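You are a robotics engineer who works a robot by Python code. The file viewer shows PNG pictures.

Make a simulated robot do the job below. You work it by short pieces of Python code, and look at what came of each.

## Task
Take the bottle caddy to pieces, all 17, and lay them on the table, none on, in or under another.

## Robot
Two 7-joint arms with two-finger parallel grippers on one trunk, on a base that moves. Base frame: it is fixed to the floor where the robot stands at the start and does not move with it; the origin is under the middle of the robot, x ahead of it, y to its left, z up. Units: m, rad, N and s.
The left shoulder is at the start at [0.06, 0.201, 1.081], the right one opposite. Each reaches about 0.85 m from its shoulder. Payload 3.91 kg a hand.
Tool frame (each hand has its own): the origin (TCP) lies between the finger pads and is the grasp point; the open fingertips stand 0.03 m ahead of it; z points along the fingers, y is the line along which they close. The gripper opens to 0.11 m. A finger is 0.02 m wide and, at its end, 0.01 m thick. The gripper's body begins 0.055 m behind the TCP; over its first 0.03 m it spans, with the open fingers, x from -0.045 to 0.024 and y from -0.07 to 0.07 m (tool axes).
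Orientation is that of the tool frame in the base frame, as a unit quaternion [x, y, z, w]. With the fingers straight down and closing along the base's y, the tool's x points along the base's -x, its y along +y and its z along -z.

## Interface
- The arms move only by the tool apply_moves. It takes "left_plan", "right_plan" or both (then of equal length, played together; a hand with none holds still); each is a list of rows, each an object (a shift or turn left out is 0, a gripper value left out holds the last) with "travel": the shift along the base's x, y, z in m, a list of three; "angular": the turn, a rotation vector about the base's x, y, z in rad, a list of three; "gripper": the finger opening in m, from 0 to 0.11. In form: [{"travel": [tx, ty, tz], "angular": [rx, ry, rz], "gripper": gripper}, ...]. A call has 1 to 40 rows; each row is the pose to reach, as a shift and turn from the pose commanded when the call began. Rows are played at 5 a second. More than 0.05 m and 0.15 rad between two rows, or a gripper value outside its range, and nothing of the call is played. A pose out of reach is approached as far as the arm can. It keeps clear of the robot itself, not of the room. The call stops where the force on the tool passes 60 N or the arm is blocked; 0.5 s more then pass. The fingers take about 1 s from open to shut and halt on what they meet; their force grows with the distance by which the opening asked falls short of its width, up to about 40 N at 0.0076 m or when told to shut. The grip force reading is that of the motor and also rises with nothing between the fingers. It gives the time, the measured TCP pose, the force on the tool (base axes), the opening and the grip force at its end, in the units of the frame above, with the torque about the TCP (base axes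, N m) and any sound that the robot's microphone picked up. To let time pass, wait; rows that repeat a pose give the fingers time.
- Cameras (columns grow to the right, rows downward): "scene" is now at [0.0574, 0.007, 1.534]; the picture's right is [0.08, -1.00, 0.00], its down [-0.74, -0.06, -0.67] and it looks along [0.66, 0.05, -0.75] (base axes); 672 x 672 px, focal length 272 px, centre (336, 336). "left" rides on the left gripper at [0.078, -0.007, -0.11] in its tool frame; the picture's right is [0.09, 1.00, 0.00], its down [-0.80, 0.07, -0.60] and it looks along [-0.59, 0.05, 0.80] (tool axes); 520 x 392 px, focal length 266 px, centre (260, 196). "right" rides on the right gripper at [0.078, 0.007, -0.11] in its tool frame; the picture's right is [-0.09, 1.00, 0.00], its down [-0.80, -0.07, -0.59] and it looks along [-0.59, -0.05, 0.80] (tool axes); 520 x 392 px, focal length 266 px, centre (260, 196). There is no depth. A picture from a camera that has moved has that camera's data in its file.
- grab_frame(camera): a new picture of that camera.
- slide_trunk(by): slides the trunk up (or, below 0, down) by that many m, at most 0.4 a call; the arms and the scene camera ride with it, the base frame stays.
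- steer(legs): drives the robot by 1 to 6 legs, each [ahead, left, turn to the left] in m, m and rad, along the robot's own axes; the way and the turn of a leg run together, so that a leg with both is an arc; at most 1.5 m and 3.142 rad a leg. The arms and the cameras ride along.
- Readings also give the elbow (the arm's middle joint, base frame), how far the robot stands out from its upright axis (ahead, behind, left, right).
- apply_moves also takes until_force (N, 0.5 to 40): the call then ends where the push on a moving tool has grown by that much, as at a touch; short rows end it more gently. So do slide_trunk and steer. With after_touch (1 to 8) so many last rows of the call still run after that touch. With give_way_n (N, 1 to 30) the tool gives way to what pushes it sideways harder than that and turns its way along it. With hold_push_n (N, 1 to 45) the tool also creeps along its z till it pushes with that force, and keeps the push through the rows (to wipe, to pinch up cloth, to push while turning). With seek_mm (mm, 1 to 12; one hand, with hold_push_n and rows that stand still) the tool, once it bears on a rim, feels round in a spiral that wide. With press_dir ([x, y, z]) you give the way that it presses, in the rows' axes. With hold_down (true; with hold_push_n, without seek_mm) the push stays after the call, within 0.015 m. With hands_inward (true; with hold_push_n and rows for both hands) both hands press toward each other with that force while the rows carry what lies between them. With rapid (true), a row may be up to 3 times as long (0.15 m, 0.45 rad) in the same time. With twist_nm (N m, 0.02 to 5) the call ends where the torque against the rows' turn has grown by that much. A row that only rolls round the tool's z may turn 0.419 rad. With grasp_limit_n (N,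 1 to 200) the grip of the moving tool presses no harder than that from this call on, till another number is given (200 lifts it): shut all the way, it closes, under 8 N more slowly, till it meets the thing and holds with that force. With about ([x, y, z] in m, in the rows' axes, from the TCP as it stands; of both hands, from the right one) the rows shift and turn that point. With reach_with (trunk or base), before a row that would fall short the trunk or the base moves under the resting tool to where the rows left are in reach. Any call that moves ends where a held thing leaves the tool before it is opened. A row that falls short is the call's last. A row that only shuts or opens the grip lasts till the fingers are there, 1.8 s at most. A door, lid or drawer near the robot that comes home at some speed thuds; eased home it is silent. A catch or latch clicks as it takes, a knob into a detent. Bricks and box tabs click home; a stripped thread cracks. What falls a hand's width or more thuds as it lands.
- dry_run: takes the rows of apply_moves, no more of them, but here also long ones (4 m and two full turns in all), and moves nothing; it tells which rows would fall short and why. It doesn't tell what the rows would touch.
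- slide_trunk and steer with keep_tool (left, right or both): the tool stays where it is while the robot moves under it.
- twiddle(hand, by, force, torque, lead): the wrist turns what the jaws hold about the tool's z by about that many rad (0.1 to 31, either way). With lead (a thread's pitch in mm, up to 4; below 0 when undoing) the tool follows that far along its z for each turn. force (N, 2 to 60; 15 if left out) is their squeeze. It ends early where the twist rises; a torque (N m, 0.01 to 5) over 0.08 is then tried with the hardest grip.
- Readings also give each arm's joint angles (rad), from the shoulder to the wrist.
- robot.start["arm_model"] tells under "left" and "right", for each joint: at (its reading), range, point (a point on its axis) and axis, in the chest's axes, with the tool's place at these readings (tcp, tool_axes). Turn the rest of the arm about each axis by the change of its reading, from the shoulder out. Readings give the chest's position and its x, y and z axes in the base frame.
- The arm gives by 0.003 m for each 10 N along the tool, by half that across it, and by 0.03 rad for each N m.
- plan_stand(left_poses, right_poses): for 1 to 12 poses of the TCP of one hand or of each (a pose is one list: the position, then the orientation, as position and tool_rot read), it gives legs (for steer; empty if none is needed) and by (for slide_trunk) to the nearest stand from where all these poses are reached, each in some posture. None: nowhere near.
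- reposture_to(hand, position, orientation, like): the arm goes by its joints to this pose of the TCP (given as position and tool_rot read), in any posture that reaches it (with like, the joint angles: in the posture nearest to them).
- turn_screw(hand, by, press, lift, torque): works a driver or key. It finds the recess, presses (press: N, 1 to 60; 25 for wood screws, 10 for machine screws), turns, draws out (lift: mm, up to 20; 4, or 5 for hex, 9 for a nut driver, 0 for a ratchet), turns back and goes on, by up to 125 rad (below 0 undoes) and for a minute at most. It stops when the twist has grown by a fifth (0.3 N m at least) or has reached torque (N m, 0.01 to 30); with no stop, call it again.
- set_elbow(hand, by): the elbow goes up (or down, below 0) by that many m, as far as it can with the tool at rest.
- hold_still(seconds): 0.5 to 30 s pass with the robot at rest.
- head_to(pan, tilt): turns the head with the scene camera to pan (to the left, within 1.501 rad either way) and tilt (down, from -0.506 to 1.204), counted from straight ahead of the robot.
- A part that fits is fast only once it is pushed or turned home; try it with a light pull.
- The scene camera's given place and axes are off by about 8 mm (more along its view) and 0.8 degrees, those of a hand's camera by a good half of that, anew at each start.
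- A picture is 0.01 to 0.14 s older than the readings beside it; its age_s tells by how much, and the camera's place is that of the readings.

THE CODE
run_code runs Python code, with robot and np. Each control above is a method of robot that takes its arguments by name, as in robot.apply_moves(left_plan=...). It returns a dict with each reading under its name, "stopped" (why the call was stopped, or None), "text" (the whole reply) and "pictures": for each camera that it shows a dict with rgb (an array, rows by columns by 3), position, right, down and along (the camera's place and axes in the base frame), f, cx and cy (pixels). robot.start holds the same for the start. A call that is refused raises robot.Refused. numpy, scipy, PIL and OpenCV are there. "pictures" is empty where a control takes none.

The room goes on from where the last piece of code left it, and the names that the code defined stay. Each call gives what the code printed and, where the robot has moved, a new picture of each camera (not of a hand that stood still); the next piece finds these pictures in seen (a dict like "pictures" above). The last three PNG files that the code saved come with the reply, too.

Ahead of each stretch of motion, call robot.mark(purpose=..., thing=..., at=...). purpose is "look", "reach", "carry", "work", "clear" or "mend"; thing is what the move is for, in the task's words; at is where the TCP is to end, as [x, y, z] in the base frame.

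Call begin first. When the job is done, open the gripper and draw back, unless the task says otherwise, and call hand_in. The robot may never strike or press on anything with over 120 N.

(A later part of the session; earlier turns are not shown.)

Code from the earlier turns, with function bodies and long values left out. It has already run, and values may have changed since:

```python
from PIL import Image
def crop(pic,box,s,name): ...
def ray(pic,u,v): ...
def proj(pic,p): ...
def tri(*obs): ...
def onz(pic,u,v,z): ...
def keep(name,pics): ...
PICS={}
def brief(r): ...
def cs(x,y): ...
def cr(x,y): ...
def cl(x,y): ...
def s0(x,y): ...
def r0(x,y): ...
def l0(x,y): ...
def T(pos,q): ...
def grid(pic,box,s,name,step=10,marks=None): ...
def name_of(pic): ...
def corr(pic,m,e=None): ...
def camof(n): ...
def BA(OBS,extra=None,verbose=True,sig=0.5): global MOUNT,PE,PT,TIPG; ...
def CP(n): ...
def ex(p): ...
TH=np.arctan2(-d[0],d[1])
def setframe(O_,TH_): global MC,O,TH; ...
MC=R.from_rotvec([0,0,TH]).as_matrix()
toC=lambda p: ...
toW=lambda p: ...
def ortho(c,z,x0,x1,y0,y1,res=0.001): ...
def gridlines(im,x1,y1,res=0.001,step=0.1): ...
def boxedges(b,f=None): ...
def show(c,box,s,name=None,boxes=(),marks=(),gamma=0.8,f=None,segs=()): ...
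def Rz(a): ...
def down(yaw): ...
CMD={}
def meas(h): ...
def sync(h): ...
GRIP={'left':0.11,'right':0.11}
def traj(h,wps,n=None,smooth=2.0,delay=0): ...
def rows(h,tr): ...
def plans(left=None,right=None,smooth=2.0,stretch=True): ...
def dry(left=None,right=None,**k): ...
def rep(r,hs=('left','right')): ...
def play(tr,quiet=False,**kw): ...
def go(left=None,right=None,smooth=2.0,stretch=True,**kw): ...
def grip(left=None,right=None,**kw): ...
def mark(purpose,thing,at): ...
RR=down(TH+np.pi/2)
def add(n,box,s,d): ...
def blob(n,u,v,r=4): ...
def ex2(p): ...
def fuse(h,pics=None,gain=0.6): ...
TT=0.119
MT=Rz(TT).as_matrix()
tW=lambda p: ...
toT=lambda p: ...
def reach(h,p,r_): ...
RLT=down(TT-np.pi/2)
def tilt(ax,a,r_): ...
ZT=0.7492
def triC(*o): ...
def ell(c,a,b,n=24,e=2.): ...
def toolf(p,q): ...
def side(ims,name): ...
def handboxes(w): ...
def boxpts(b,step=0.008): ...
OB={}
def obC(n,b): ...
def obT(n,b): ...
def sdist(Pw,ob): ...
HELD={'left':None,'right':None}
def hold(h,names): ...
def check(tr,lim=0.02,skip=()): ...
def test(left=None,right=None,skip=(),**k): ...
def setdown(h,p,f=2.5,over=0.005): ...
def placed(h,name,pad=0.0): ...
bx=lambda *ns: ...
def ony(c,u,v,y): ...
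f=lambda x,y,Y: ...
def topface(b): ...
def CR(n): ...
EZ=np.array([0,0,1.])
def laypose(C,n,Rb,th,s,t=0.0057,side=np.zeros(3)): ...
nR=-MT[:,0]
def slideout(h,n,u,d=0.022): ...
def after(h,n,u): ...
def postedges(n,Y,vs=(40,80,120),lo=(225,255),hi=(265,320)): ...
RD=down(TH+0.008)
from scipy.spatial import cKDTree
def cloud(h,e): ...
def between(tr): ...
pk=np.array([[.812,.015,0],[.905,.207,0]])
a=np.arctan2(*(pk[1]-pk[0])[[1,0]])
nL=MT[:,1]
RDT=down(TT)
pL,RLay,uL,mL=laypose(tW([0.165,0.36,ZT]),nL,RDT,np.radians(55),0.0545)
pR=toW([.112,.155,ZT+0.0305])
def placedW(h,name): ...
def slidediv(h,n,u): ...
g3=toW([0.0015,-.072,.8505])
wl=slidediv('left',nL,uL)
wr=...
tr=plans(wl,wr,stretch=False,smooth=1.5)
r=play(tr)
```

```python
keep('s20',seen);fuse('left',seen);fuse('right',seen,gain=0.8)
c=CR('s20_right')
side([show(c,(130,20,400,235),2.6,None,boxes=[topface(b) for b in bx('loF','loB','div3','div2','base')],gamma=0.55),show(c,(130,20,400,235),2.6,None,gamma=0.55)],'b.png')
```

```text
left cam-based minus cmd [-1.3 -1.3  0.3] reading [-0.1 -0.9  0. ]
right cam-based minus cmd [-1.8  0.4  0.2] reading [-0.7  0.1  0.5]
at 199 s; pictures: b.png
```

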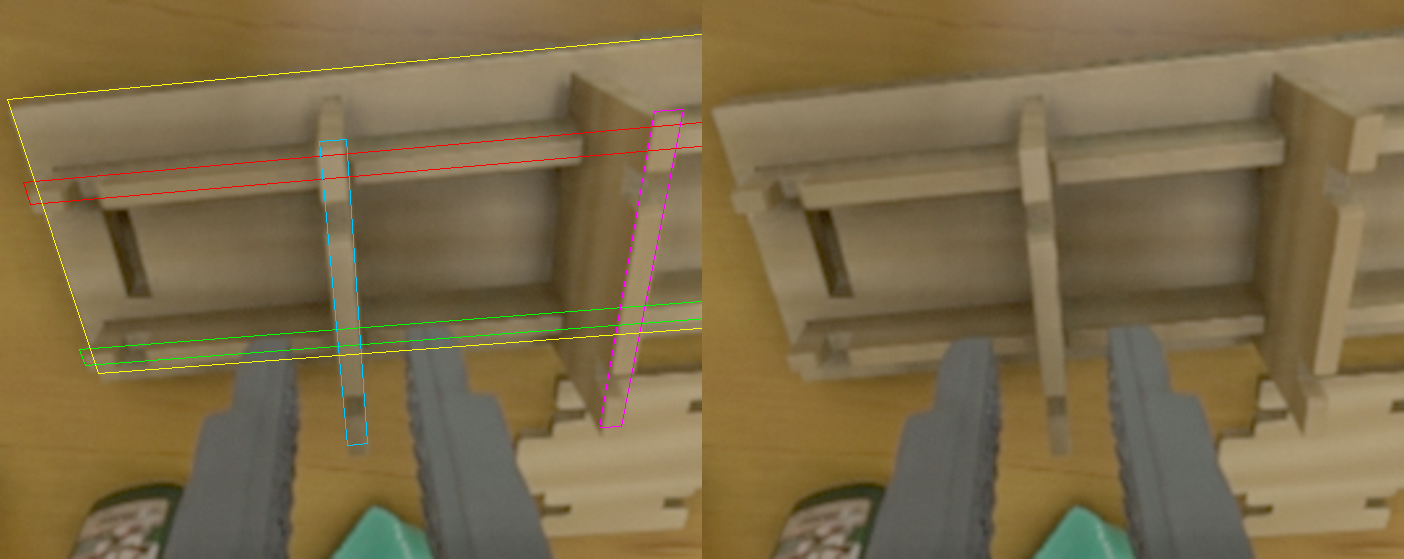

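```python
g3=toW([0.002,-.072,.8505])
r=go(right=[dict(p=g3,g=0.016,v=0.018)],quiet=True)
r=grip(right=0.0,quiet=True);print(r['right_grip_width'],r['right_wrist_force'])
assert 0.003<r['right_grip_width']<0.008
hold('right',['div3'])
mark('work','right divider: lift it off the lower rails',g3+[0,0,0.036])
r=go(right=[dict(p=g3+[0,0,0.036],v=0.005)],until_force=3,smooth=1.0)
pR,RLayR,uR,mR=laypose(tW([0.078,-0.268,ZT]),-nL,RDT,np.radians(55),0.0545)
wr=[dict(p=CMD['right'][0]+MC@[-0.01,-0.04,0.025]),dict(p=pR+[0,0,0.085]+nL*0.02,r=RLayR),dict(p=pR+[0,0,0.035],v=0.03),dict(p=pR+[0,0,0.004],v=0.02)]
g2=toW([0.001,0,.8505])
wl=[dict(p=toW([0.08,0.30,.93]),r=tilt(MC[:,0],-0.45,RD),g=0.024),dict(p=g2+[0,0,0.075],r=RD),dict(p=g2+[0,0,0.038],v=0.025)]
tr=plans(wl,wr);check(tr);between(tr);dry(wl,wr)
```

```text
0.0044 [0.0, -0.8, -0.2]
t 203.2 stopped: None
  left C [0.1591 0.516  0.8607] err mm [ 0.4 -0.2 -0.2] rot [0.001 0.005 0.002] F [-0.1  0.1 -0.1] Tq [-0.03  0.05  0.  ] w 0.0127 gf 0.1
  right C [ 0.0034 -0.072   0.8875] err mm [1.4 0.  1. ] rot [ 0.     0.002 -0.004] F [-0.7 -0.9 -0.4] Tq [ 0.01 -0.    0.05] w 0.0044 gf 39.8
  > right joints allow a turn about the tool's z of: [3.84, -3.84]
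left 18 rows {}
right 18 rows {'loF*': (0.0118, 'held', 1), 'loB*': (0.0118, 'held', 1), 'table*': (0.0033, 'held', 18)}
hand gap [0.5, 0.49, 0.48, 0.46, 0.45, 0.43, 0.41, 0.39, 0.37, 0.34, 0.31, 0.29, 0.26, 0.24, 0.22, 0.21, 0.21, 0.2]
rows 18
every row is in reach
at 203 s; pictures: scene, right
```

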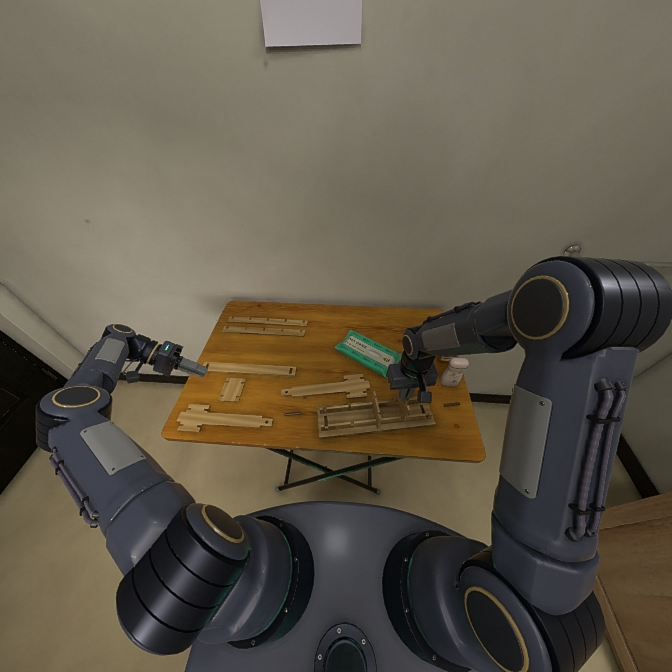

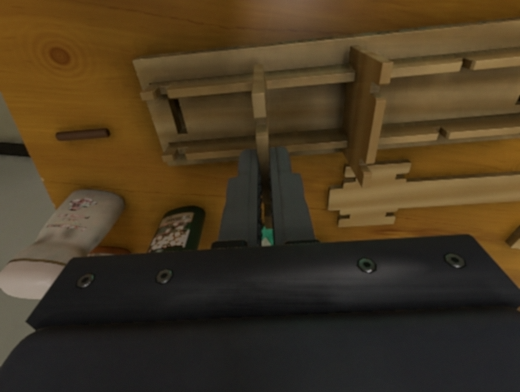

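```python
mark('carry','right divider',pR)
r=play(tr,quiet=True)
if not r['stopped']:
    r=setdown('right',pR,f=2.0,over=0.004);print((CMD['right'][0]-pR)@MT)
```

```text
t 209.6 stopped: stopped in row 5 (right hand): the force on the tool changed by as much as was asked; the commanded pose now lies on the row's line, as far along as the tool got
  left C [-1.000e-04  1.600e-03  8.884e-01] err mm [-1.1  1.6 -0.1] rot [ 0.004 -0.003  0.   ] F [-0.6  0.8 -0.2] Tq [-0.01 -0.03  0.01] w 0.0237 gf 0.1
  right C [-0.0704 -0.2613  0.7981] err mm [0. 0. 0.] rot [0. 0. 0.] F [ 0.5 -0.1 -0.8] Tq [-0.01 -0.04  0.02] w 0.0044 gf 40.1
  > right joints allow a turn about the tool's z of: [4.363, -2.967]
  > stopped in row 5 (right hand): the force on the tool changed by as much as was asked; the commanded pose now lies on the row's line, as far along as the tool got
[ 0.00131884  0.00251144 -0.00190179]
at 210 s; pictures: scene, right, left
```

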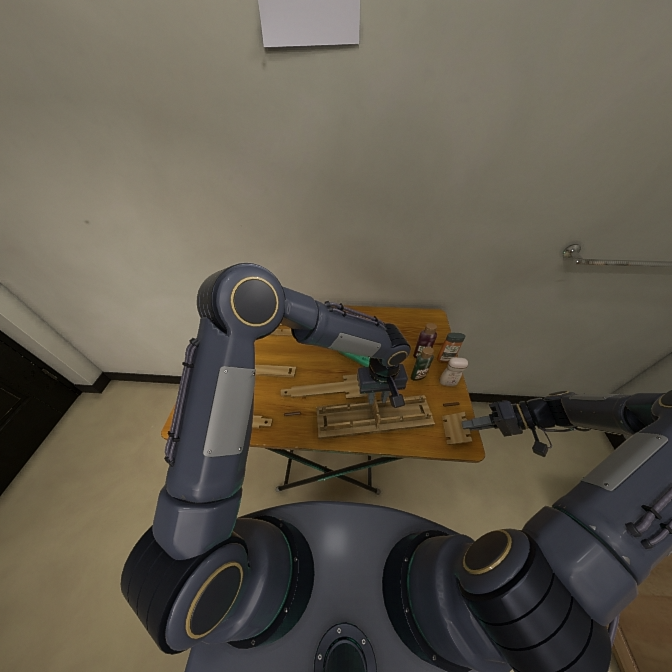

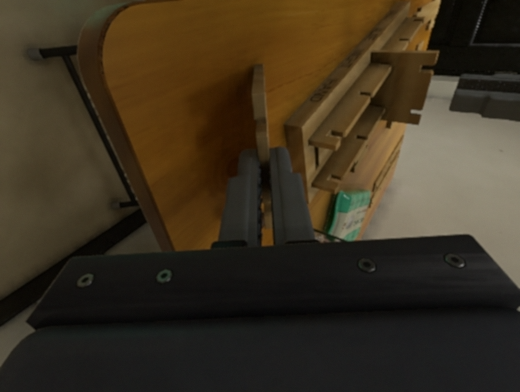

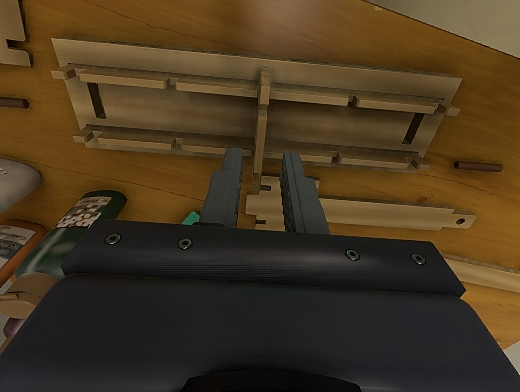

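```python
keep('s21',seen);fuse('left',seen,gain=0.8)
c=CR('s21_left')
a=show(c,(40,20,480,200),3.2,None,boxes=[topface(b) for b in bx('loF','loB','div2','base')],gamma=0.55);b=show(c,(40,20,480,200),3.2,None,gamma=0.55)
o=Image.new('RGB',(a.width,a.height*2));o.paste(a,(0,0));o.paste(b,(0,a.height));o.save('a.png')
```

```text
left cam-based minus cmd [-0.6  1.6 -0.3] reading [-1.1  1.6 -0.1]
at 210 s; pictures: a.png
```

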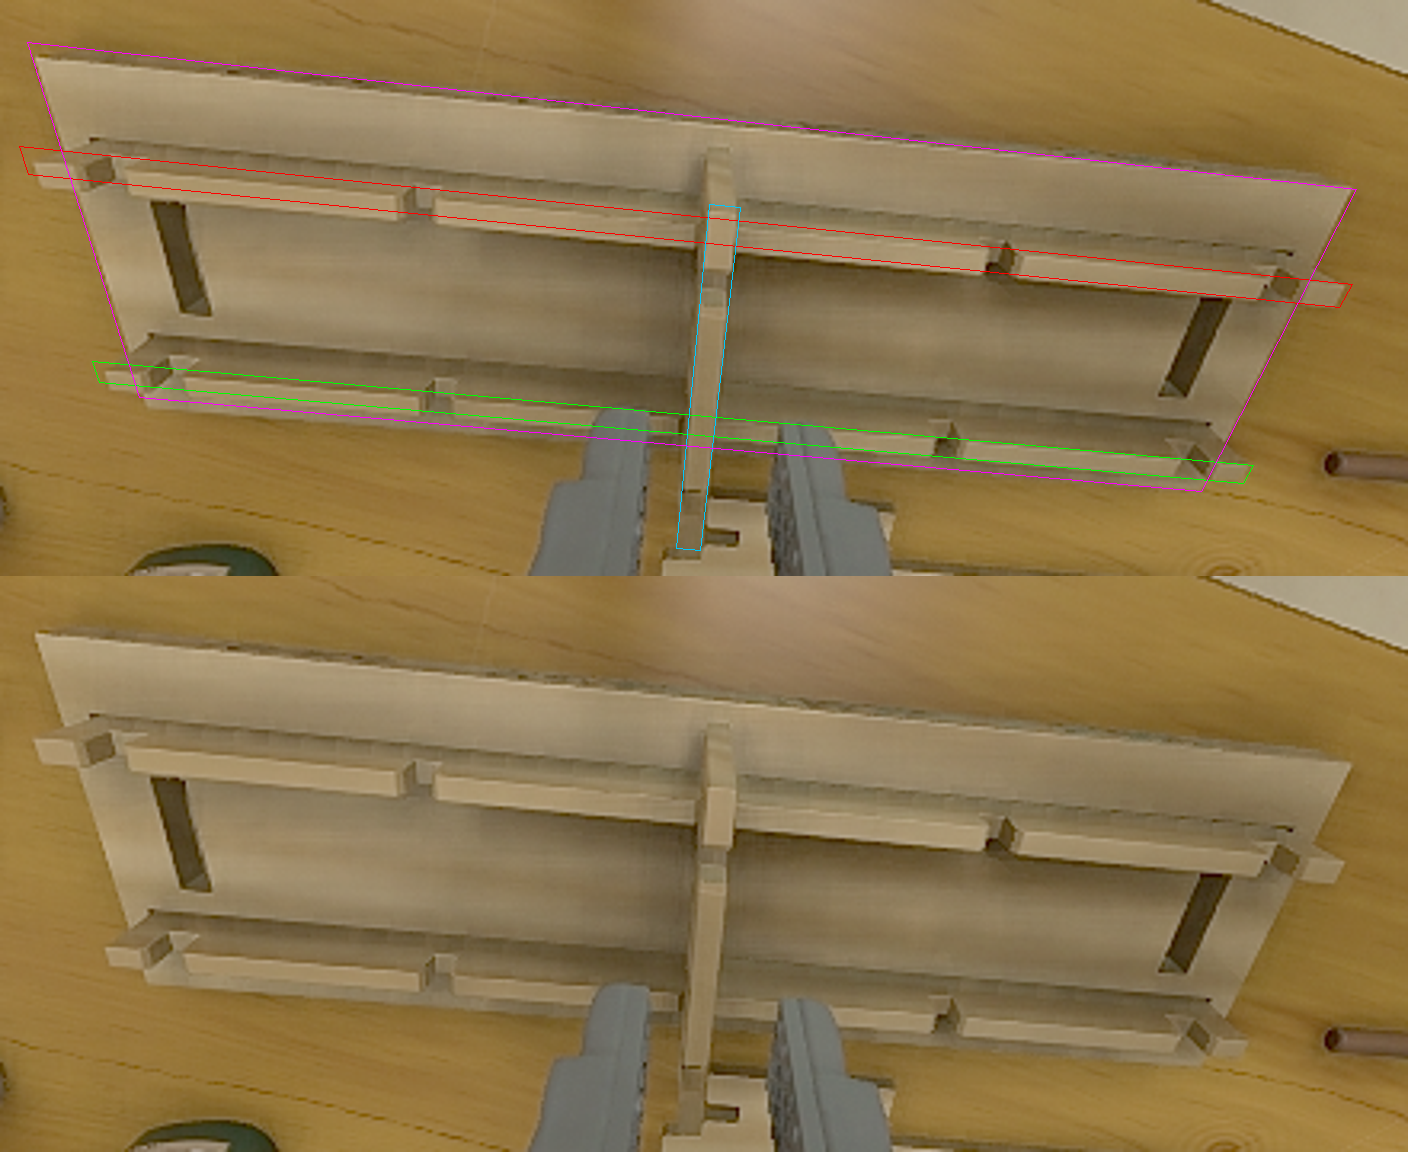

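```python
HELD['right']=None
mark('clear','right divider',CMD['right'][0]-nL*0.026+uR*0.05)
r=grip(right=0.013,quiet=True)
g2=toW([0.0015,-.0005,.8505])
mark('reach','middle divider',g2)
r=go([dict(p=g2,g=0.016,v=0.012)],slidediv('right',-nL,uR),quiet=True,smooth=1.5)
obT('d3',[(.037,.119),(-.333,-.266),(ZT,ZT+.006)])
r=grip(left=0.0,quiet=True);print(r['left_grip_width'],r['left_wrist_force'])
assert 0.003<r['left_grip_width']<0.008
hold('left',['div2'])
mark('work','middle divider: lift it off the lower rails',g2+[0,0,0.036])
r=go([dict(p=g2+[0,0,0.036],v=0.005)],until_force=3,smooth=1.0)
pL,RLay,uL,mL=laypose(tW([0.165,0.262,ZT]),nL,RDT,np.radians(55),0.0545)
wl=[dict(p=CMD['left'][0]+MC@[0.01,0.05,0.025]),dict(p=pL+[0,0,0.085]-nL*0.03,r=RLay),dict(p=pL+[0,0,0.035],v=0.03),dict(p=pL+[0,0,0.003],v=0.02)]
RH=tilt(MC[:,0],np.radians(30),Rz(0.01)*RR);aH=RH.apply([0,0,1])
hd=toW([0.001,-.04,.7655+.005])-aH*0.03
wr=[dict(p=toW([-.06,-.22,.93]),r=tilt(MC[:,0],0.7,Rz(-0.5)*RR)),dict(p=hd+[0,0,0.08]-MC[:,1]*0.02,r=RH,g=0.004),dict(p=hd+[0,0,0.035],v=0.025)]
tr=plans(wl,wr);check(tr);between(tr);dry(wl,wr)
```

```text
0.0048 [0.3, 0.4, 0.2]
t 215.8 stopped: None
  left C [ 0.0013 -0.0014  0.8861] err mm [-0.2 -0.9 -0.4] rot [ 0.006 -0.001  0.   ] F [-0.5  0.9  0. ] Tq [ 0.01 -0.   -0.03] w 0.0047 gf 40.0
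  right C [-0.0794 -0.3093  0.8604] err mm [-0.8 -2.4  0.8] rot [ 0. -0.  0.] F [-0.5 -0.3 -0.5] Tq [-0.01  0.   -0.02] w 0.0126 gf 0.1
  > left joints allow a turn about the tool's z of: [4.538, -2.967]
left 19 rows {'loF*': (0.0115, 'held', 1), 'loB*': (0.0115, 'held', 1), 'table*': (0.0019, 'held', 19), 'endL*': (0.0185, 'held', 19)}
right 19 rows {'loF': (0.015, 'tip+', 19), 'loB': (0.0134, 'tip-', 19)}
hand gap [0.23, 0.24, 0.26, 0.28, 0.31, 0.34, 0.37, 0.39, 0.41, 0.42, 0.44, 0.44, 0.43, 0.42, 0.4, 0.38, 0.37, 0.36, 0.35]
rows 19
every row is in reach
at 216 s; pictures: scene, right, left
```

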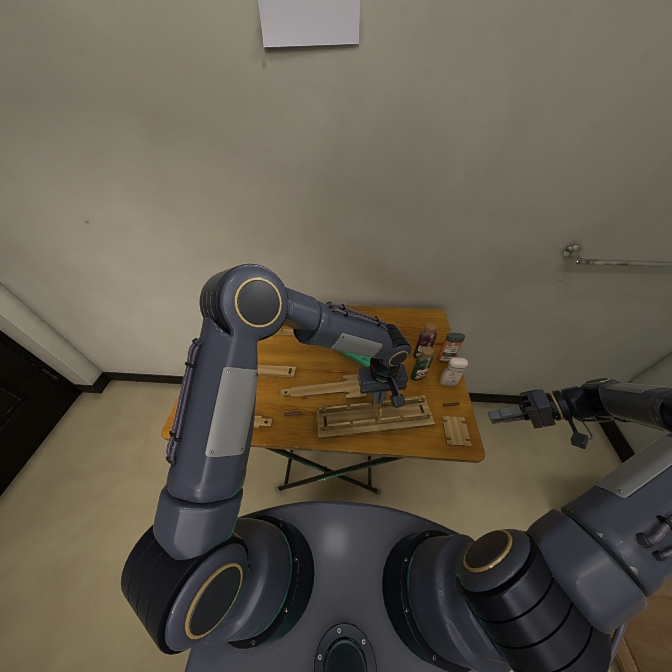

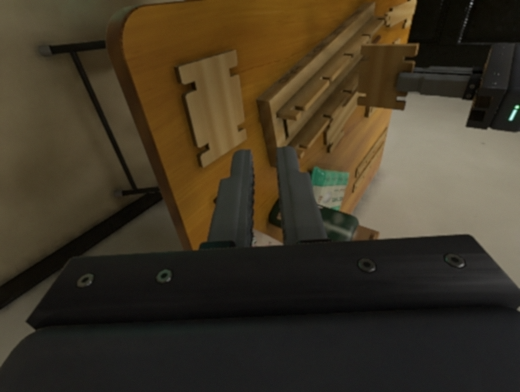

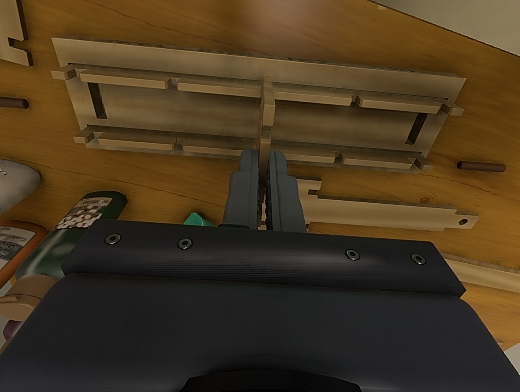

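```python
mark('carry','middle divider',pL)
r=play(tr,quiet=True)
if not r['stopped']:
    r=setdown('left',pL,f=2.0,over=0.004);print((CMD['left'][0]-pL)@MT)
```

```text
t 222.2 stopped: stopped in row 4 (left hand): the force on the tool changed by as much as was asked; the commanded pose now lies on the row's line, as far along as the tool got
  left C [0.1321 0.3735 0.7986] err mm [0. 0. 0.] rot [0. 0. 0.] F [0.3 0.9 0.2] Tq [-0.03 -0.    0.01] w 0.0047 gf 40.1
  right C [ 4.000e-04 -5.690e-02  8.313e-01] err mm [-0.6 -1.9 -0.2] rot [ 0.001 -0.005 -0.   ] F [-0.3  0.1 -0.2] Tq [ 0.02 -0.01  0.03] w 0.0052 gf 0.0
  > left joints allow a turn about the tool's z of: [2.967, -4.014]
  > stopped in row 4 (left hand): the force on the tool changed by as much as was asked; the commanded pose now lies on the row's line, as far along as the tool got
[-0.0002356  -0.00192714 -0.00140179]
at 222 s; pictures: scene, right, left
```

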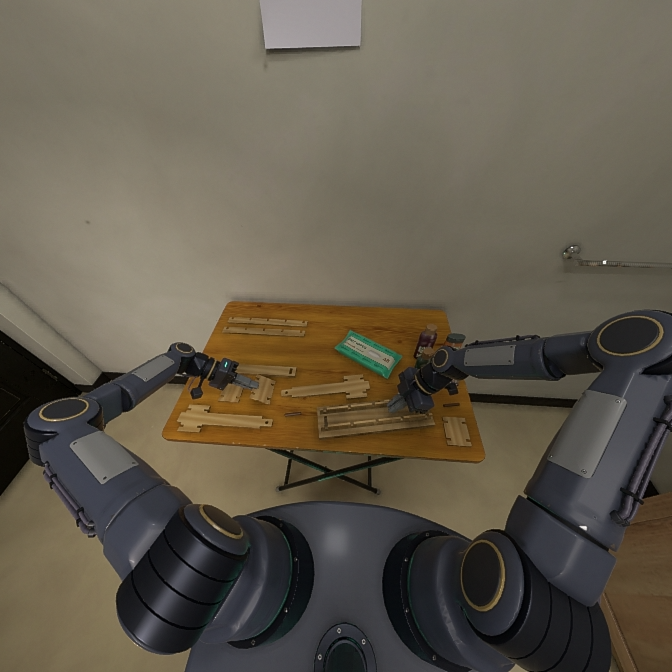

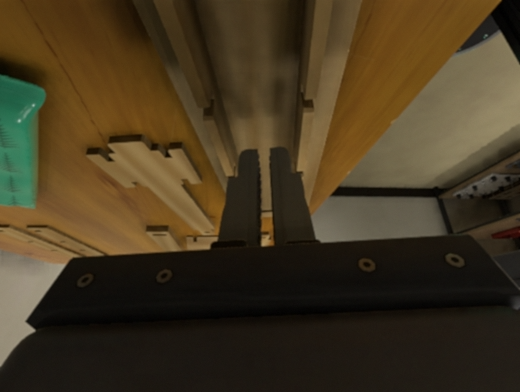

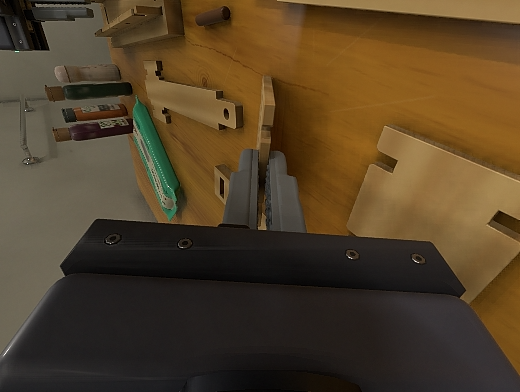

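```python
keep('s22',seen);fuse('right',seen,gain=0.8)
c=CR('s22_right')
side([show(c,(160,0,360,235),3.4,None,boxes=[topface(b) for b in bx('loF','loB','base')],gamma=0.55),show(c,(160,0,360,235),3.4,None,gamma=0.55)],'b.png')
# heights of lower rail tops from two views
c1=corr(PICS['s21_left'],MOUNT['left']);print('rail tops, front/back, by z:')
for z in(0.7915,0.793):
    print(z,[toC(onz(c1,40+x/3.2,20+(y-576)/3.2,z)).round(4).tolist() for x,y in[(40,752),(260,773),(850,823),(1335,871),(110,958),(300,970),(1100,1031),(1243,1048)]])
print('base',[toC(onz(c1,40+x/3.2,20+(y-576)/3.2,.7655)).round(4).tolist() for x,y in[(36,633),(1351,763),(147,983),(1200,1066)]])
```

```text
right cam-based minus cmd [-0.  -1.1 -0.4] reading [-0.6 -1.9 -0.2]
rail tops, front/back, by z:
0.7915 [[-0.0229, -0.1571, 0.7915], [-0.0232, -0.1072, 0.7915], [-0.0255, 0.0334, 0.7915], [-0.0259, 0.1573, 0.7915], [0.0286, -0.1568, 0.7915], [0.0272, -0.1068, 0.7915], [0.024, 0.1153, 0.7915], [0.0253, 0.1583, 0.7915]]
0.793 [[-0.0233, -0.1561, 0.793], [-0.0236, -0.1065, 0.793], [-0.0259, 0.0331, 0.793], [-0.0264, 0.1561, 0.793], [0.0279, -0.1557, 0.793], [0.0264, -0.1061, 0.793], [0.0232, 0.1144, 0.793], [0.0245, 0.157, 0.793]]
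base [[-0.0435, -0.1667, 0.7655], [-0.0469, 0.1665, 0.7655], [0.0494, -0.1663, 0.7655], [0.0461, 0.1677, 0.7655]]
at 222 s; pictures: b.png
```

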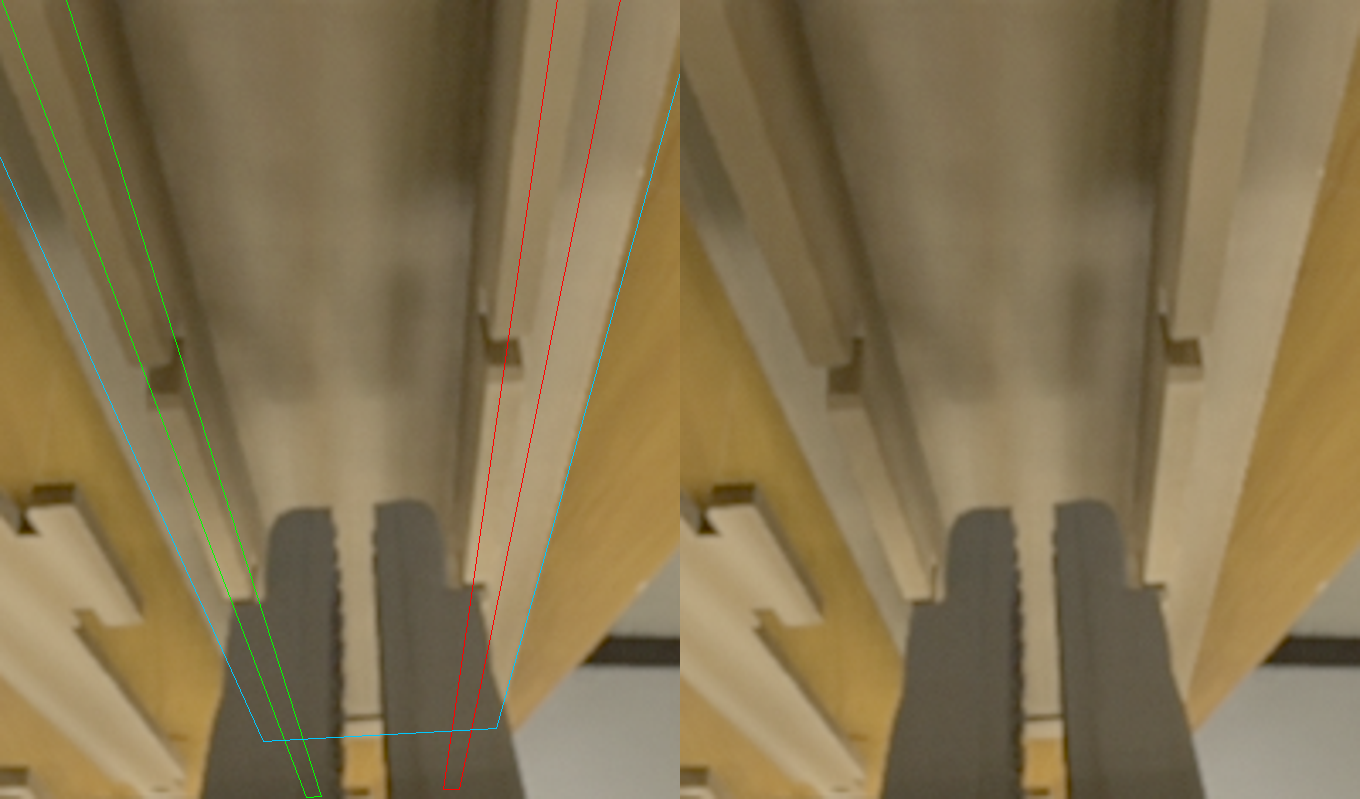

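```python
setframe(toW([.0013,0,0]),TH+0.01);RL=down(TH-np.pi/2);RR=down(TH+np.pi/2)
obC('base',[(-.0465,.0465),(-.168,.168),(ZT,.7655)])
obC('loF',[(-.0285,-.0225),(-.158,.158),(.762,.7915)]);obC('loB',[(.0225,.0285),(-.158,.158),(.762,.7915)])
HELD['left']=None
mark('clear','middle divider',CMD['left'][0]+nL*0.026+uL*0.05)
r=grip(left=0.013,quiet=True)
r=go(slidediv('left',nL,uL)[:2],quiet=True,smooth=1.5)
obT('d2',[(.124,.206),(.26,.326),(ZT,ZT+.006)])
gB=toW([.0255,.036,.8112])
hd=toW([0,-.04,.7655+.005])-aH*0.03
wl=[dict(p=CMD['left'][0]+[0,0,0.05],v=0.03),dict(p=gB+MC@[0,0.04,0.075],r=RL,g=0.024),dict(p=gB+[0,0,0.035],v=0.025)]
wr=[dict(t=10),dict(p=hd+[0,0,0.003],v=0.008)]
tr=plans(wl,wr);check(tr);between(tr)
mark('reach','lower back rail, and the base to hold it down',gB)
r=play(tr)
```

```text
left 20 rows {}
right 20 rows {'loF': (0.0043, 'fing+', 19), 'loB': (0.0046, 'fing-', 20), 'base': (0.0029, 'tip+', 20), 'table': (0.0192, 'tip+', 20)}
hand gap [0.43, 0.43, 0.43, 0.4, 0.38, 0.35, 0.33, 0.3, 0.27, 0.24, 0.22, 0.19, 0.17, 0.14, 0.12, 0.1, 0.09, 0.07, 0.05, 0.05]
t 230.1 stopped: None
  left C [0.0259 0.0395 0.8464] err mm [0.4 3.5 0.2] rot [-0.001  0.004 -0.001] F [-0.1 -0.3  0.1] Tq [ 0.02  0.03 -0.01] w 0.0236 gf 0.0
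  right C [-3.000e-04 -5.540e-02  7.994e-01] err mm [-0.1 -0.4 -0.1] rot [ 0.001 -0.007 -0.002] F [-0.1 -0.4  0.2] Tq [0.   0.01 0.01] w 0.0052 gf 0.0
  > left joints allow a turn about the tool's z of: [2.967, -4.538]
  > right joints allow a turn about the tool's z of: [5.76, -1.92]
at 230 s; pictures: scene, right, left
```

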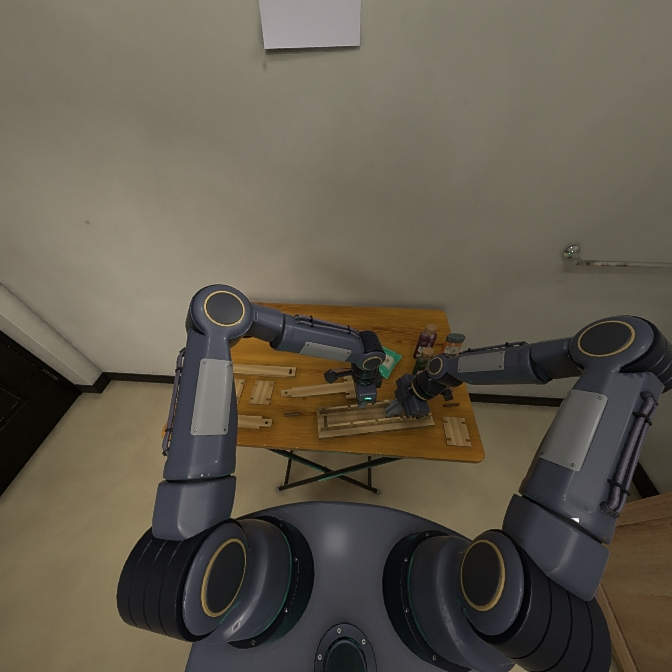

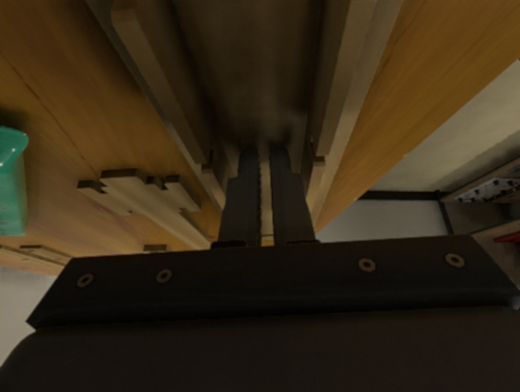

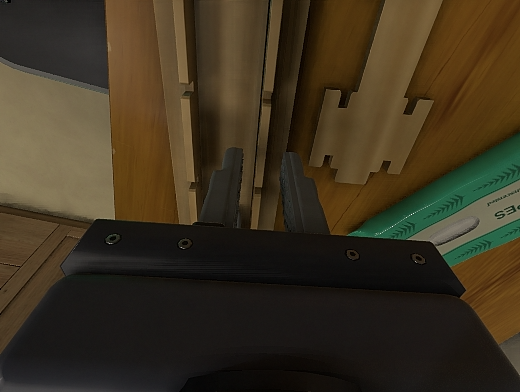

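```python
keep('s23',seen);fuse('left',seen,gain=0.8);fuse('right',seen)
c=CR('s23_left')
side([show(c,(130,0,330,235),3.4,None,boxes=[topface(b) for b in bx('loF','loB','base')],gamma=0.55),show(c,(130,0,330,235),3.4,None,gamma=0.55)],'b.png')
```

```text
left cam-based minus cmd [0.5 2.5 0. ] reading [0.4 3.5 0.2]
right cam-based minus cmd [-0.   0.5 -0.7] reading [-0.1 -0.4 -0.1]
at 230 s; pictures: b.png
```

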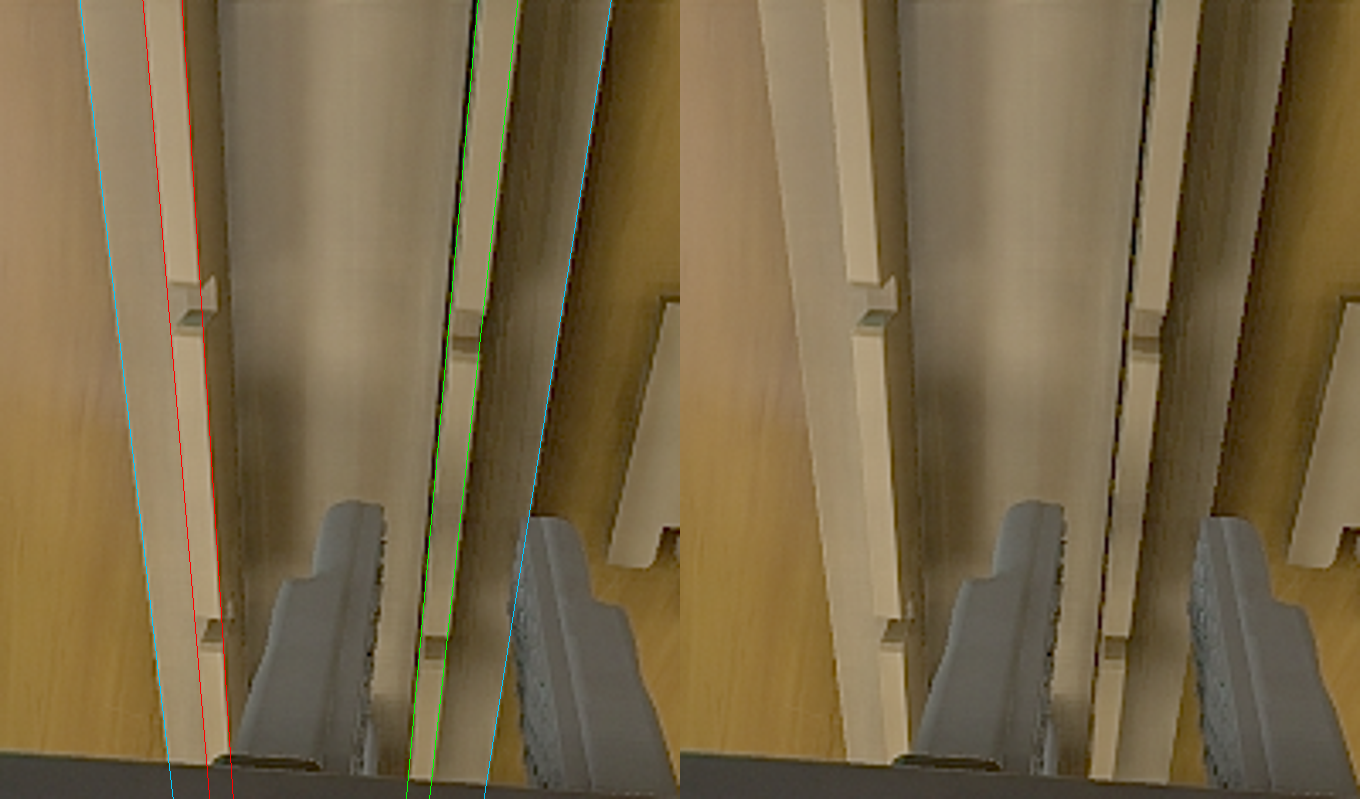

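```python
gB=toW([.0256,.022,.8115])
r=go([dict(p=gB,g=0.016,v=0.018)],quiet=True)
mark('work','base: hold it down',CMD['right'][0])
r=play({'right':[(CMD['right'][0],CMD['right'][1],0.004)]*4},hold_push_n=20,hold_down=True,press_dir=[0,0,-1])
r=grip(left=0.0,quiet=True);print(r['left_grip_width'],r['left_wrist_force'])
assert 0.003<r['left_grip_width']<0.008
hold('left',['loB'])
mark('work','lower back rail: pull it out of its groove',gB+[0,0,0.018])
r=go([dict(p=gB+[0,0,0.018],v=0.004)],until_force=14,smooth=0.5)
```

```text
t 232.4 stopped: None
  left C [0.0246 0.022  0.8105] err mm [-1. -0. -1.] rot [0.004 0.001 0.002] F [ 0.3 -0.5  0.3] Tq [ 0.01 -0.03 -0.02] w 0.0158 gf 0.1
  right C [-3.000e-04 -5.580e-02  7.991e-01] err mm [0. 0. 0.] rot [0. 0. 0.] F [-1.6 -0.5 22.2] Tq [ 0.15  0.09 -0.03] w 0.0053 gf 0.8
  > right joints allow a turn about the tool's z of: [5.76, -1.92]
0.0049 [1.6, 0.3, 0.0]
t 234.8 stopped: None
  left C [0.026  0.0208 0.8296] err mm [ 0.4 -1.2  0.1] rot [0.002 0.001 0.   ] F [0.4 0.7 0. ] Tq [ 0.02  0.   -0.02] w 0.0049 gf 39.8
  right C [-3.000e-04 -5.570e-02  7.991e-01] err mm [0.  0.1 0. ] rot [0. 0. 0.] F [-1.1 -0.7 19.6] Tq [0.12 0.11 0.02] w 0.0053 gf 0.6
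  > left joints allow a turn about the tool's z of: [2.967, -4.538]
at 235 s; pictures: scene, left
```

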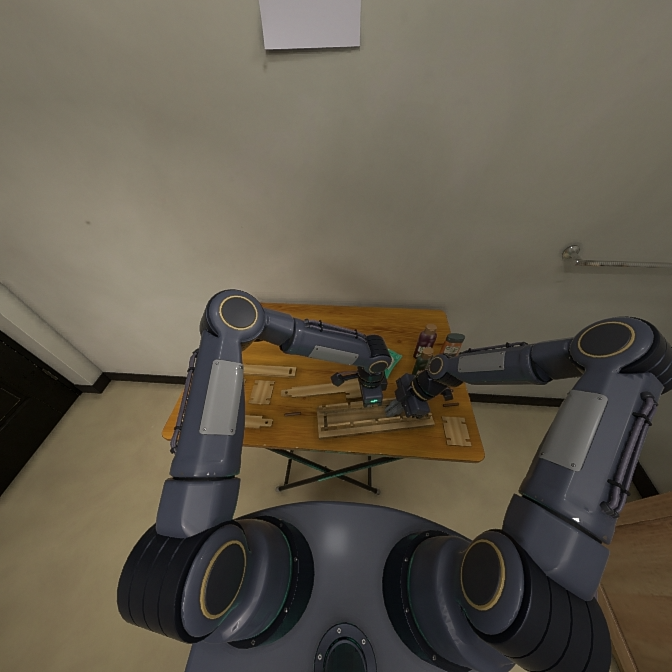

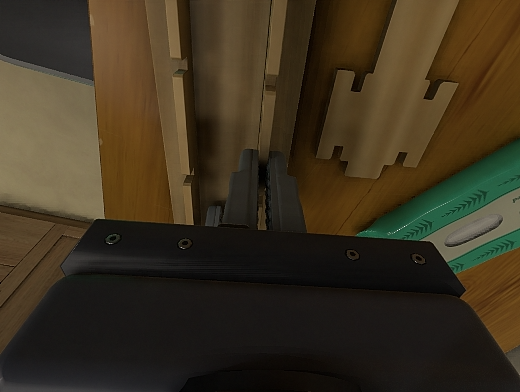

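```python
CMD['right'][0]=CMD['right'][0]-[0,0,0.006]
pL,RLay,uL,mL=laypose(tW([0.385,0.355+0.022,ZT]),nR,RLT,np.radians(42),0.0185)
wr=[dict(p=CMD['right'][0]+[0,0,0.05]-MC[:,1]*0.012,v=0.025),dict(p=toW([-.05,-.20,.97]),g=0.06)]
wl=[dict(t=1),dict(p=CMD['left'][0]+MC@[0.02,0.05,0.035],v=0.025),dict(p=pL+[0,0,0.10]+nR*0.06-MT[:,1]*0.04,r=RLay),dict(p=pL+[0,0,0.045],v=0.03),dict(p=pL+[0,0,0.006],v=0.02)]
tr=plans(wl,wr,stretch=False);check(tr);between(tr)
mark('carry','lower back rail',pL)
r=play(tr,quiet=True)
if not r['stopped']:
    r=setdown('left',pL,f=2.0,over=0.005);print((CMD['left'][0]-pL)@MT)
```

```text
left 20 rows {'base*': (0.0145, 'held', 1), 'table*': (0.0051, 'held', 20), 'table': (0.0133, 'tip-', 20)}
right 20 rows {'table': (0.016, 'tip+', 1), 'base': (-0.0003, 'tip+', 1), 'loF': (0.0042, 'fing+', 1)}
hand gap [0.01, 0.01, 0.02, 0.03, 0.05, 0.11, 0.17, 0.23, 0.27, 0.3, 0.34, 0.37, 0.41, 0.44, 0.47, 0.49, 0.51, 0.52, 0.53, 0.53]
t 241.6 stopped: stopped in row 6 (left hand): the force on the tool changed by as much as was asked; the commanded pose now lies on the row's line, as far along as the tool got
  left C [0.3308 0.3852 0.7868] err mm [0. 0. 0.] rot [0. 0. 0.] F [-0.2 -0.8 -0.6] Tq [-0.   -0.01  0.  ] w 0.0049 gf 39.9
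  right C [-0.0501 -0.1994  0.9695] err mm [-0.1  0.6 -0.5] rot [-0.008 -0.002 -0.004] F [-0.5 -0.4  0.1] Tq [-0.01 -0.03 -0.01] w 0.0599 gf 0.1
  > left joints allow a turn about the tool's z of: [3.665, -4.538]
  > stopped in row 6 (left hand): the force on the tool changed by as much as was asked; the commanded pose now lies on the row's line, as far along as the tool got
[ 0.00037661  0.00062027 -0.00034955]
at 242 s; pictures: scene, right, left
```

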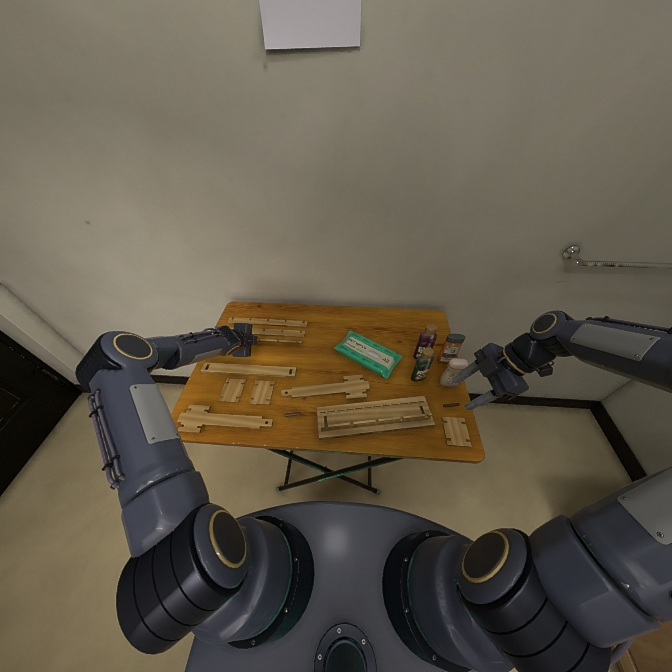

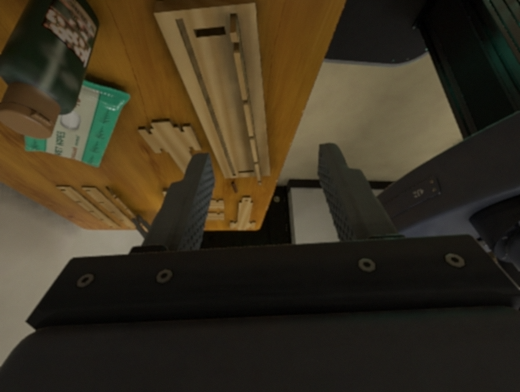

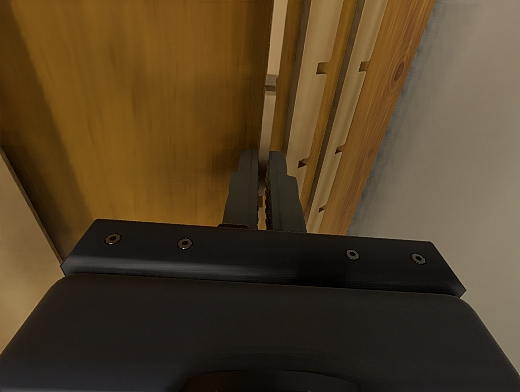

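```python
HELD['left']=None
mark('clear','lower back rail',CMD['left'][0]+nR*0.022+uL*0.05)
r=grip(left=0.013,quiet=True)
r=go(after('left',nR,uL),smooth=1.0,quiet=True)
obT('rail3',[(.354,.386),(.195,.515),(ZT,ZT+.006)])
gF=toW([-.0255,.02,.8115])
wl=[dict(p=tW([0.22,0.22,.90]),g=0.02),dict(p=gF+MC@[0.005,0.02,0.075],r=RL,g=0.024),dict(p=gF+[0,0,0.035],v=0.025)]
tr=plans(wl);check(tr);between(tr)
mark('reach','lower front rail',gF)
r=play(tr)
```

```text
left 16 rows {}
hand gap [0.57, 0.54, 0.51, 0.48, 0.44, 0.41, 0.37, 0.34, 0.3, 0.27, 0.24, 0.21, 0.18, 0.16, 0.15, 0.15]
t 248.4 stopped: None
  left C [-0.0262  0.0198  0.8451] err mm [-0.7 -0.2 -1.4] rot [ 0.001 -0.002 -0.001] F [ 0.  -0.2  0.1] Tq [ 0.02  0.02 -0.04] w 0.0236 gf 0.0
  right C [-0.0508 -0.1994  0.9687] err mm [-0.8  0.6 -1.3] rot [-0.005 -0.003 -0.003] F [-0.4  0.  -0.5] Tq [-0.01  0.   -0.03] w 0.0599 gf 0.0
  > left joints allow a turn about the tool's z of: [3.142, -4.538]
at 248 s; pictures: scene, left
```

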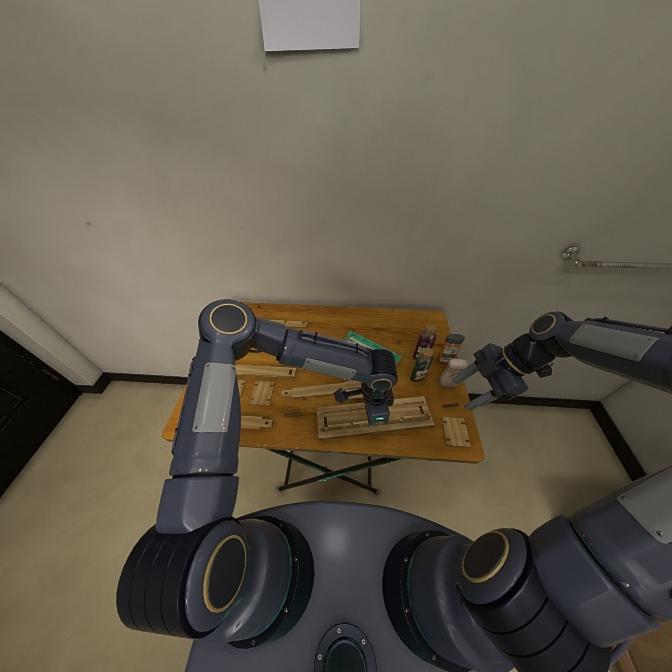

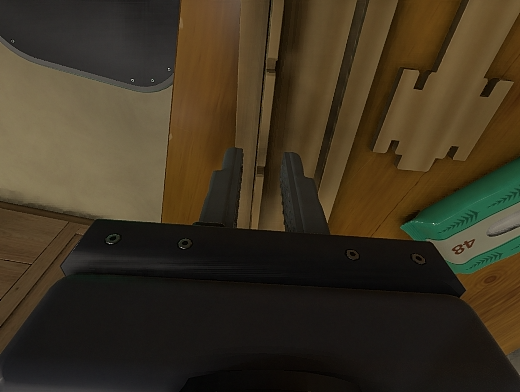

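```python
keep('s24',seen);fuse('left',seen,gain=0.8)
c=CR('s24_left')
side([show(c,(200,0,400,235),3.4,None,boxes=[topface(b) for b in bx('loF','base')],gamma=0.55),show(c,(200,0,400,235),3.4,None,gamma=0.55)],'b.png')
```

```text
left cam-based minus cmd [-1.4 -0.5 -0.7] reading [-0.7 -0.2 -1.4]
at 248 s; pictures: b.png
```

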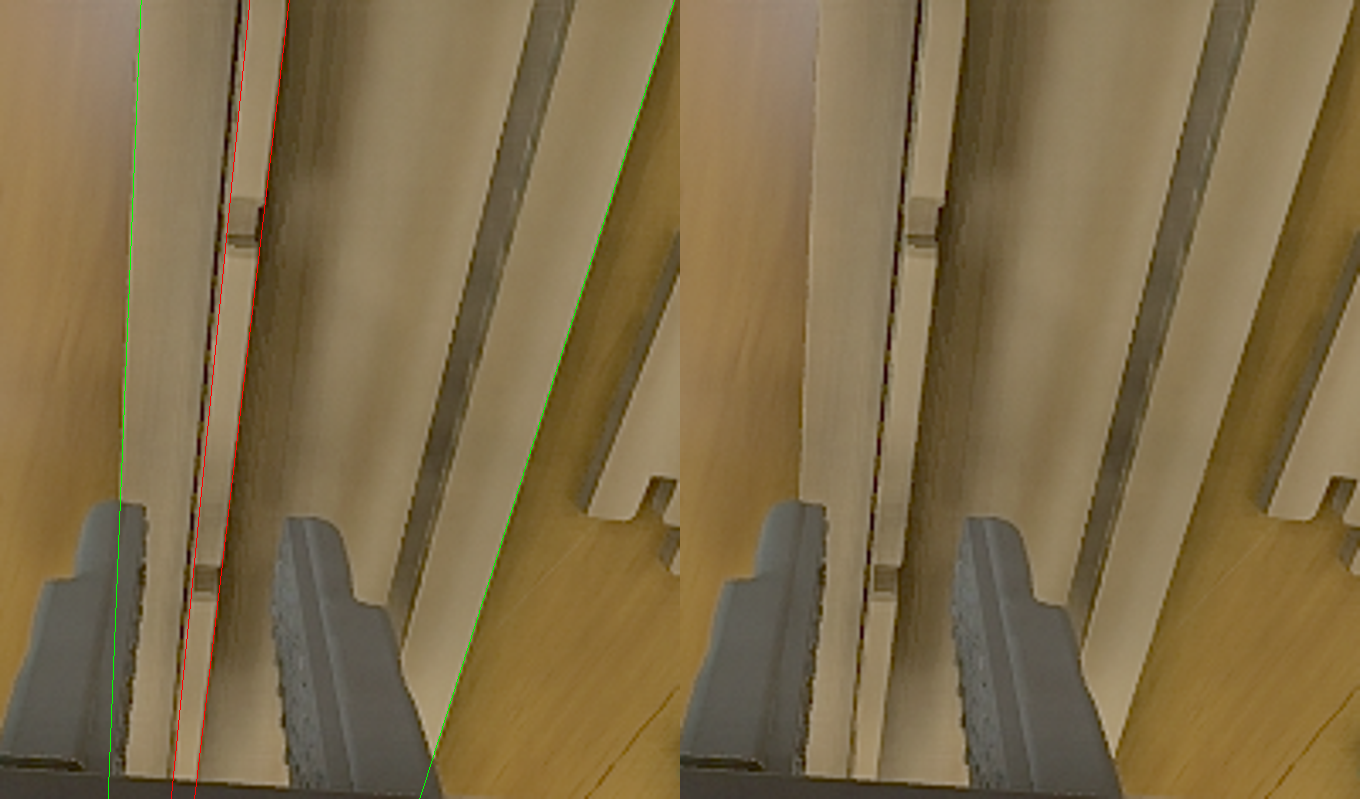

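```python
gF=toW([-.0258,.02,.8115])
r=go([dict(p=gF,g=0.016,v=0.018)],quiet=True)
r=grip(left=0.0,quiet=True);print(r['left_grip_width'],r['left_wrist_force'])
assert 0.003<r['left_grip_width']<0.008
hold('left',['loF'])
mark('work','lower front rail: lift it out of its groove',gF+[0,0,0.016])
r=go([dict(p=gF+[0,0,0.016],v=0.004)],until_force=2.5,smooth=0.5)
```

```text
0.0046 [-0.4, -0.3, 0.1]
t 251.7 stopped: None
  left C [-0.0252  0.0203  0.8285] err mm [0.6 0.3 1. ] rot [0.003 0.002 0.   ] F [ 0.8  0.5 -1.1] Tq [-0.02  0.02 -0.01] w 0.0045 gf 39.7
  right C [-0.0508 -0.1995  0.9687] err mm [-0.8  0.5 -1.3] rot [-0.005 -0.003 -0.003] F [ 0.1 -0.6  0.9] Tq [ 0.01  0.01 -0.01] w 0.0599 gf 0.2
  > left joints allow a turn about the tool's z of: [3.142, -4.538]
at 252 s; pictures: scene, left
```

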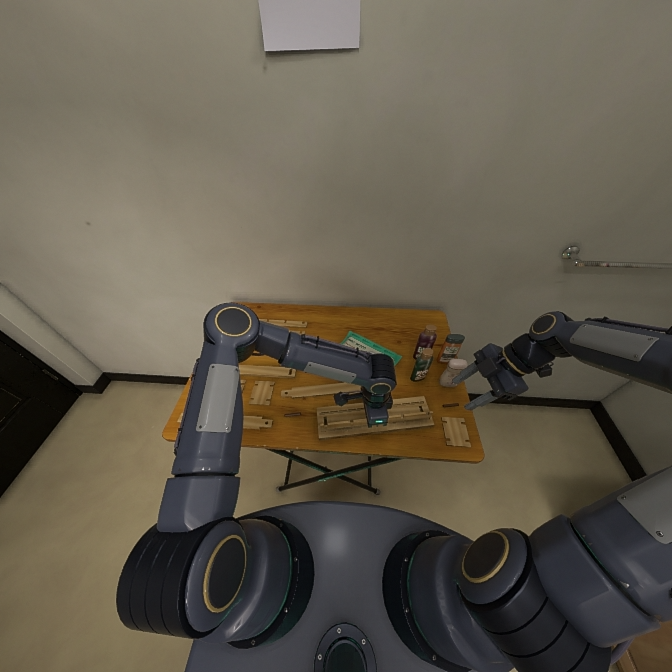

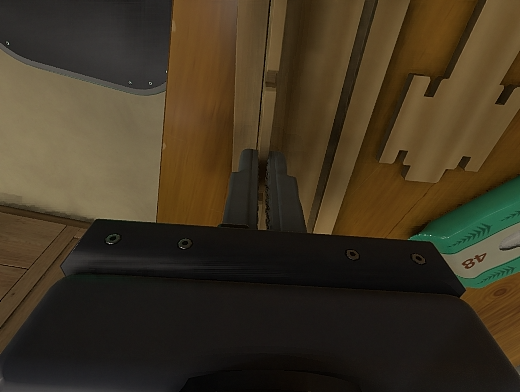

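```python
pL,RLay,uL,mL=laypose(tW([0.328,0.355+0.02,ZT]),nR,RLT,np.radians(42),0.0185)
wl=[dict(p=CMD['left'][0]+MC@[0.02,0.03,0.05],v=0.03),dict(p=pL+[0,0,0.10]+nR*0.05-MT[:,1]*0.04,r=RLay),dict(p=pL+[0,0,0.045],v=0.03),dict(p=pL+[0,0,0.005],v=0.02)]
tr=plans(wl);check(tr)
mark('carry','lower front rail',pL)
r=play(tr,quiet=True)
if not r['stopped']:
    r=setdown('left',pL,f=2.0,over=0.005);print((CMD['left'][0]-pL)@MT)
    HELD['left']=None;g0=GRIP['left'];GRIP['left']=0.013
    check(plans(after('left',nR,uL),smooth=1.0));GRIP['left']=g0
```

```text
left 19 rows {'base*': (0.0156, 'held', 1), 'table*': (0.0044, 'held', 19), 'table': (0.0125, 'tip-', 19)}
t 258.0 stopped: stopped in row 5 (left hand): the force on the tool changed by as much as was asked; the commanded pose now lies on the row's line, as far along as the tool got
  left C [0.2757 0.3925 0.7888] err mm [0. 0. 0.] rot [0. 0. 0.] F [ 0.3 -0.2 -0.4] Tq [-0.02 -0.   -0.01] w 0.0045 gf 39.7
  right C [-0.0511 -0.1984  0.969 ] err mm [-1.1  1.6 -1. ] rot [-0.006 -0.001 -0.002] F [-0.4  0.1  0.5] Tq [0.   0.04 0.  ] w 0.0599 gf 0.1
  > left joints allow a turn about the tool's z of: [3.491, -4.363]
  > stopped in row 5 (left hand): the force on the tool changed by as much as was asked; the commanded pose now lies on the row's line, as far along as the tool got
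[ 0.0019     -0.00061648  0.00165045]
left 7 rows {'table': (0.0063, 'tip-', 1), 'handle': (0.0121, 'fing-', 4)}
at 258 s; pictures: scene, left
```

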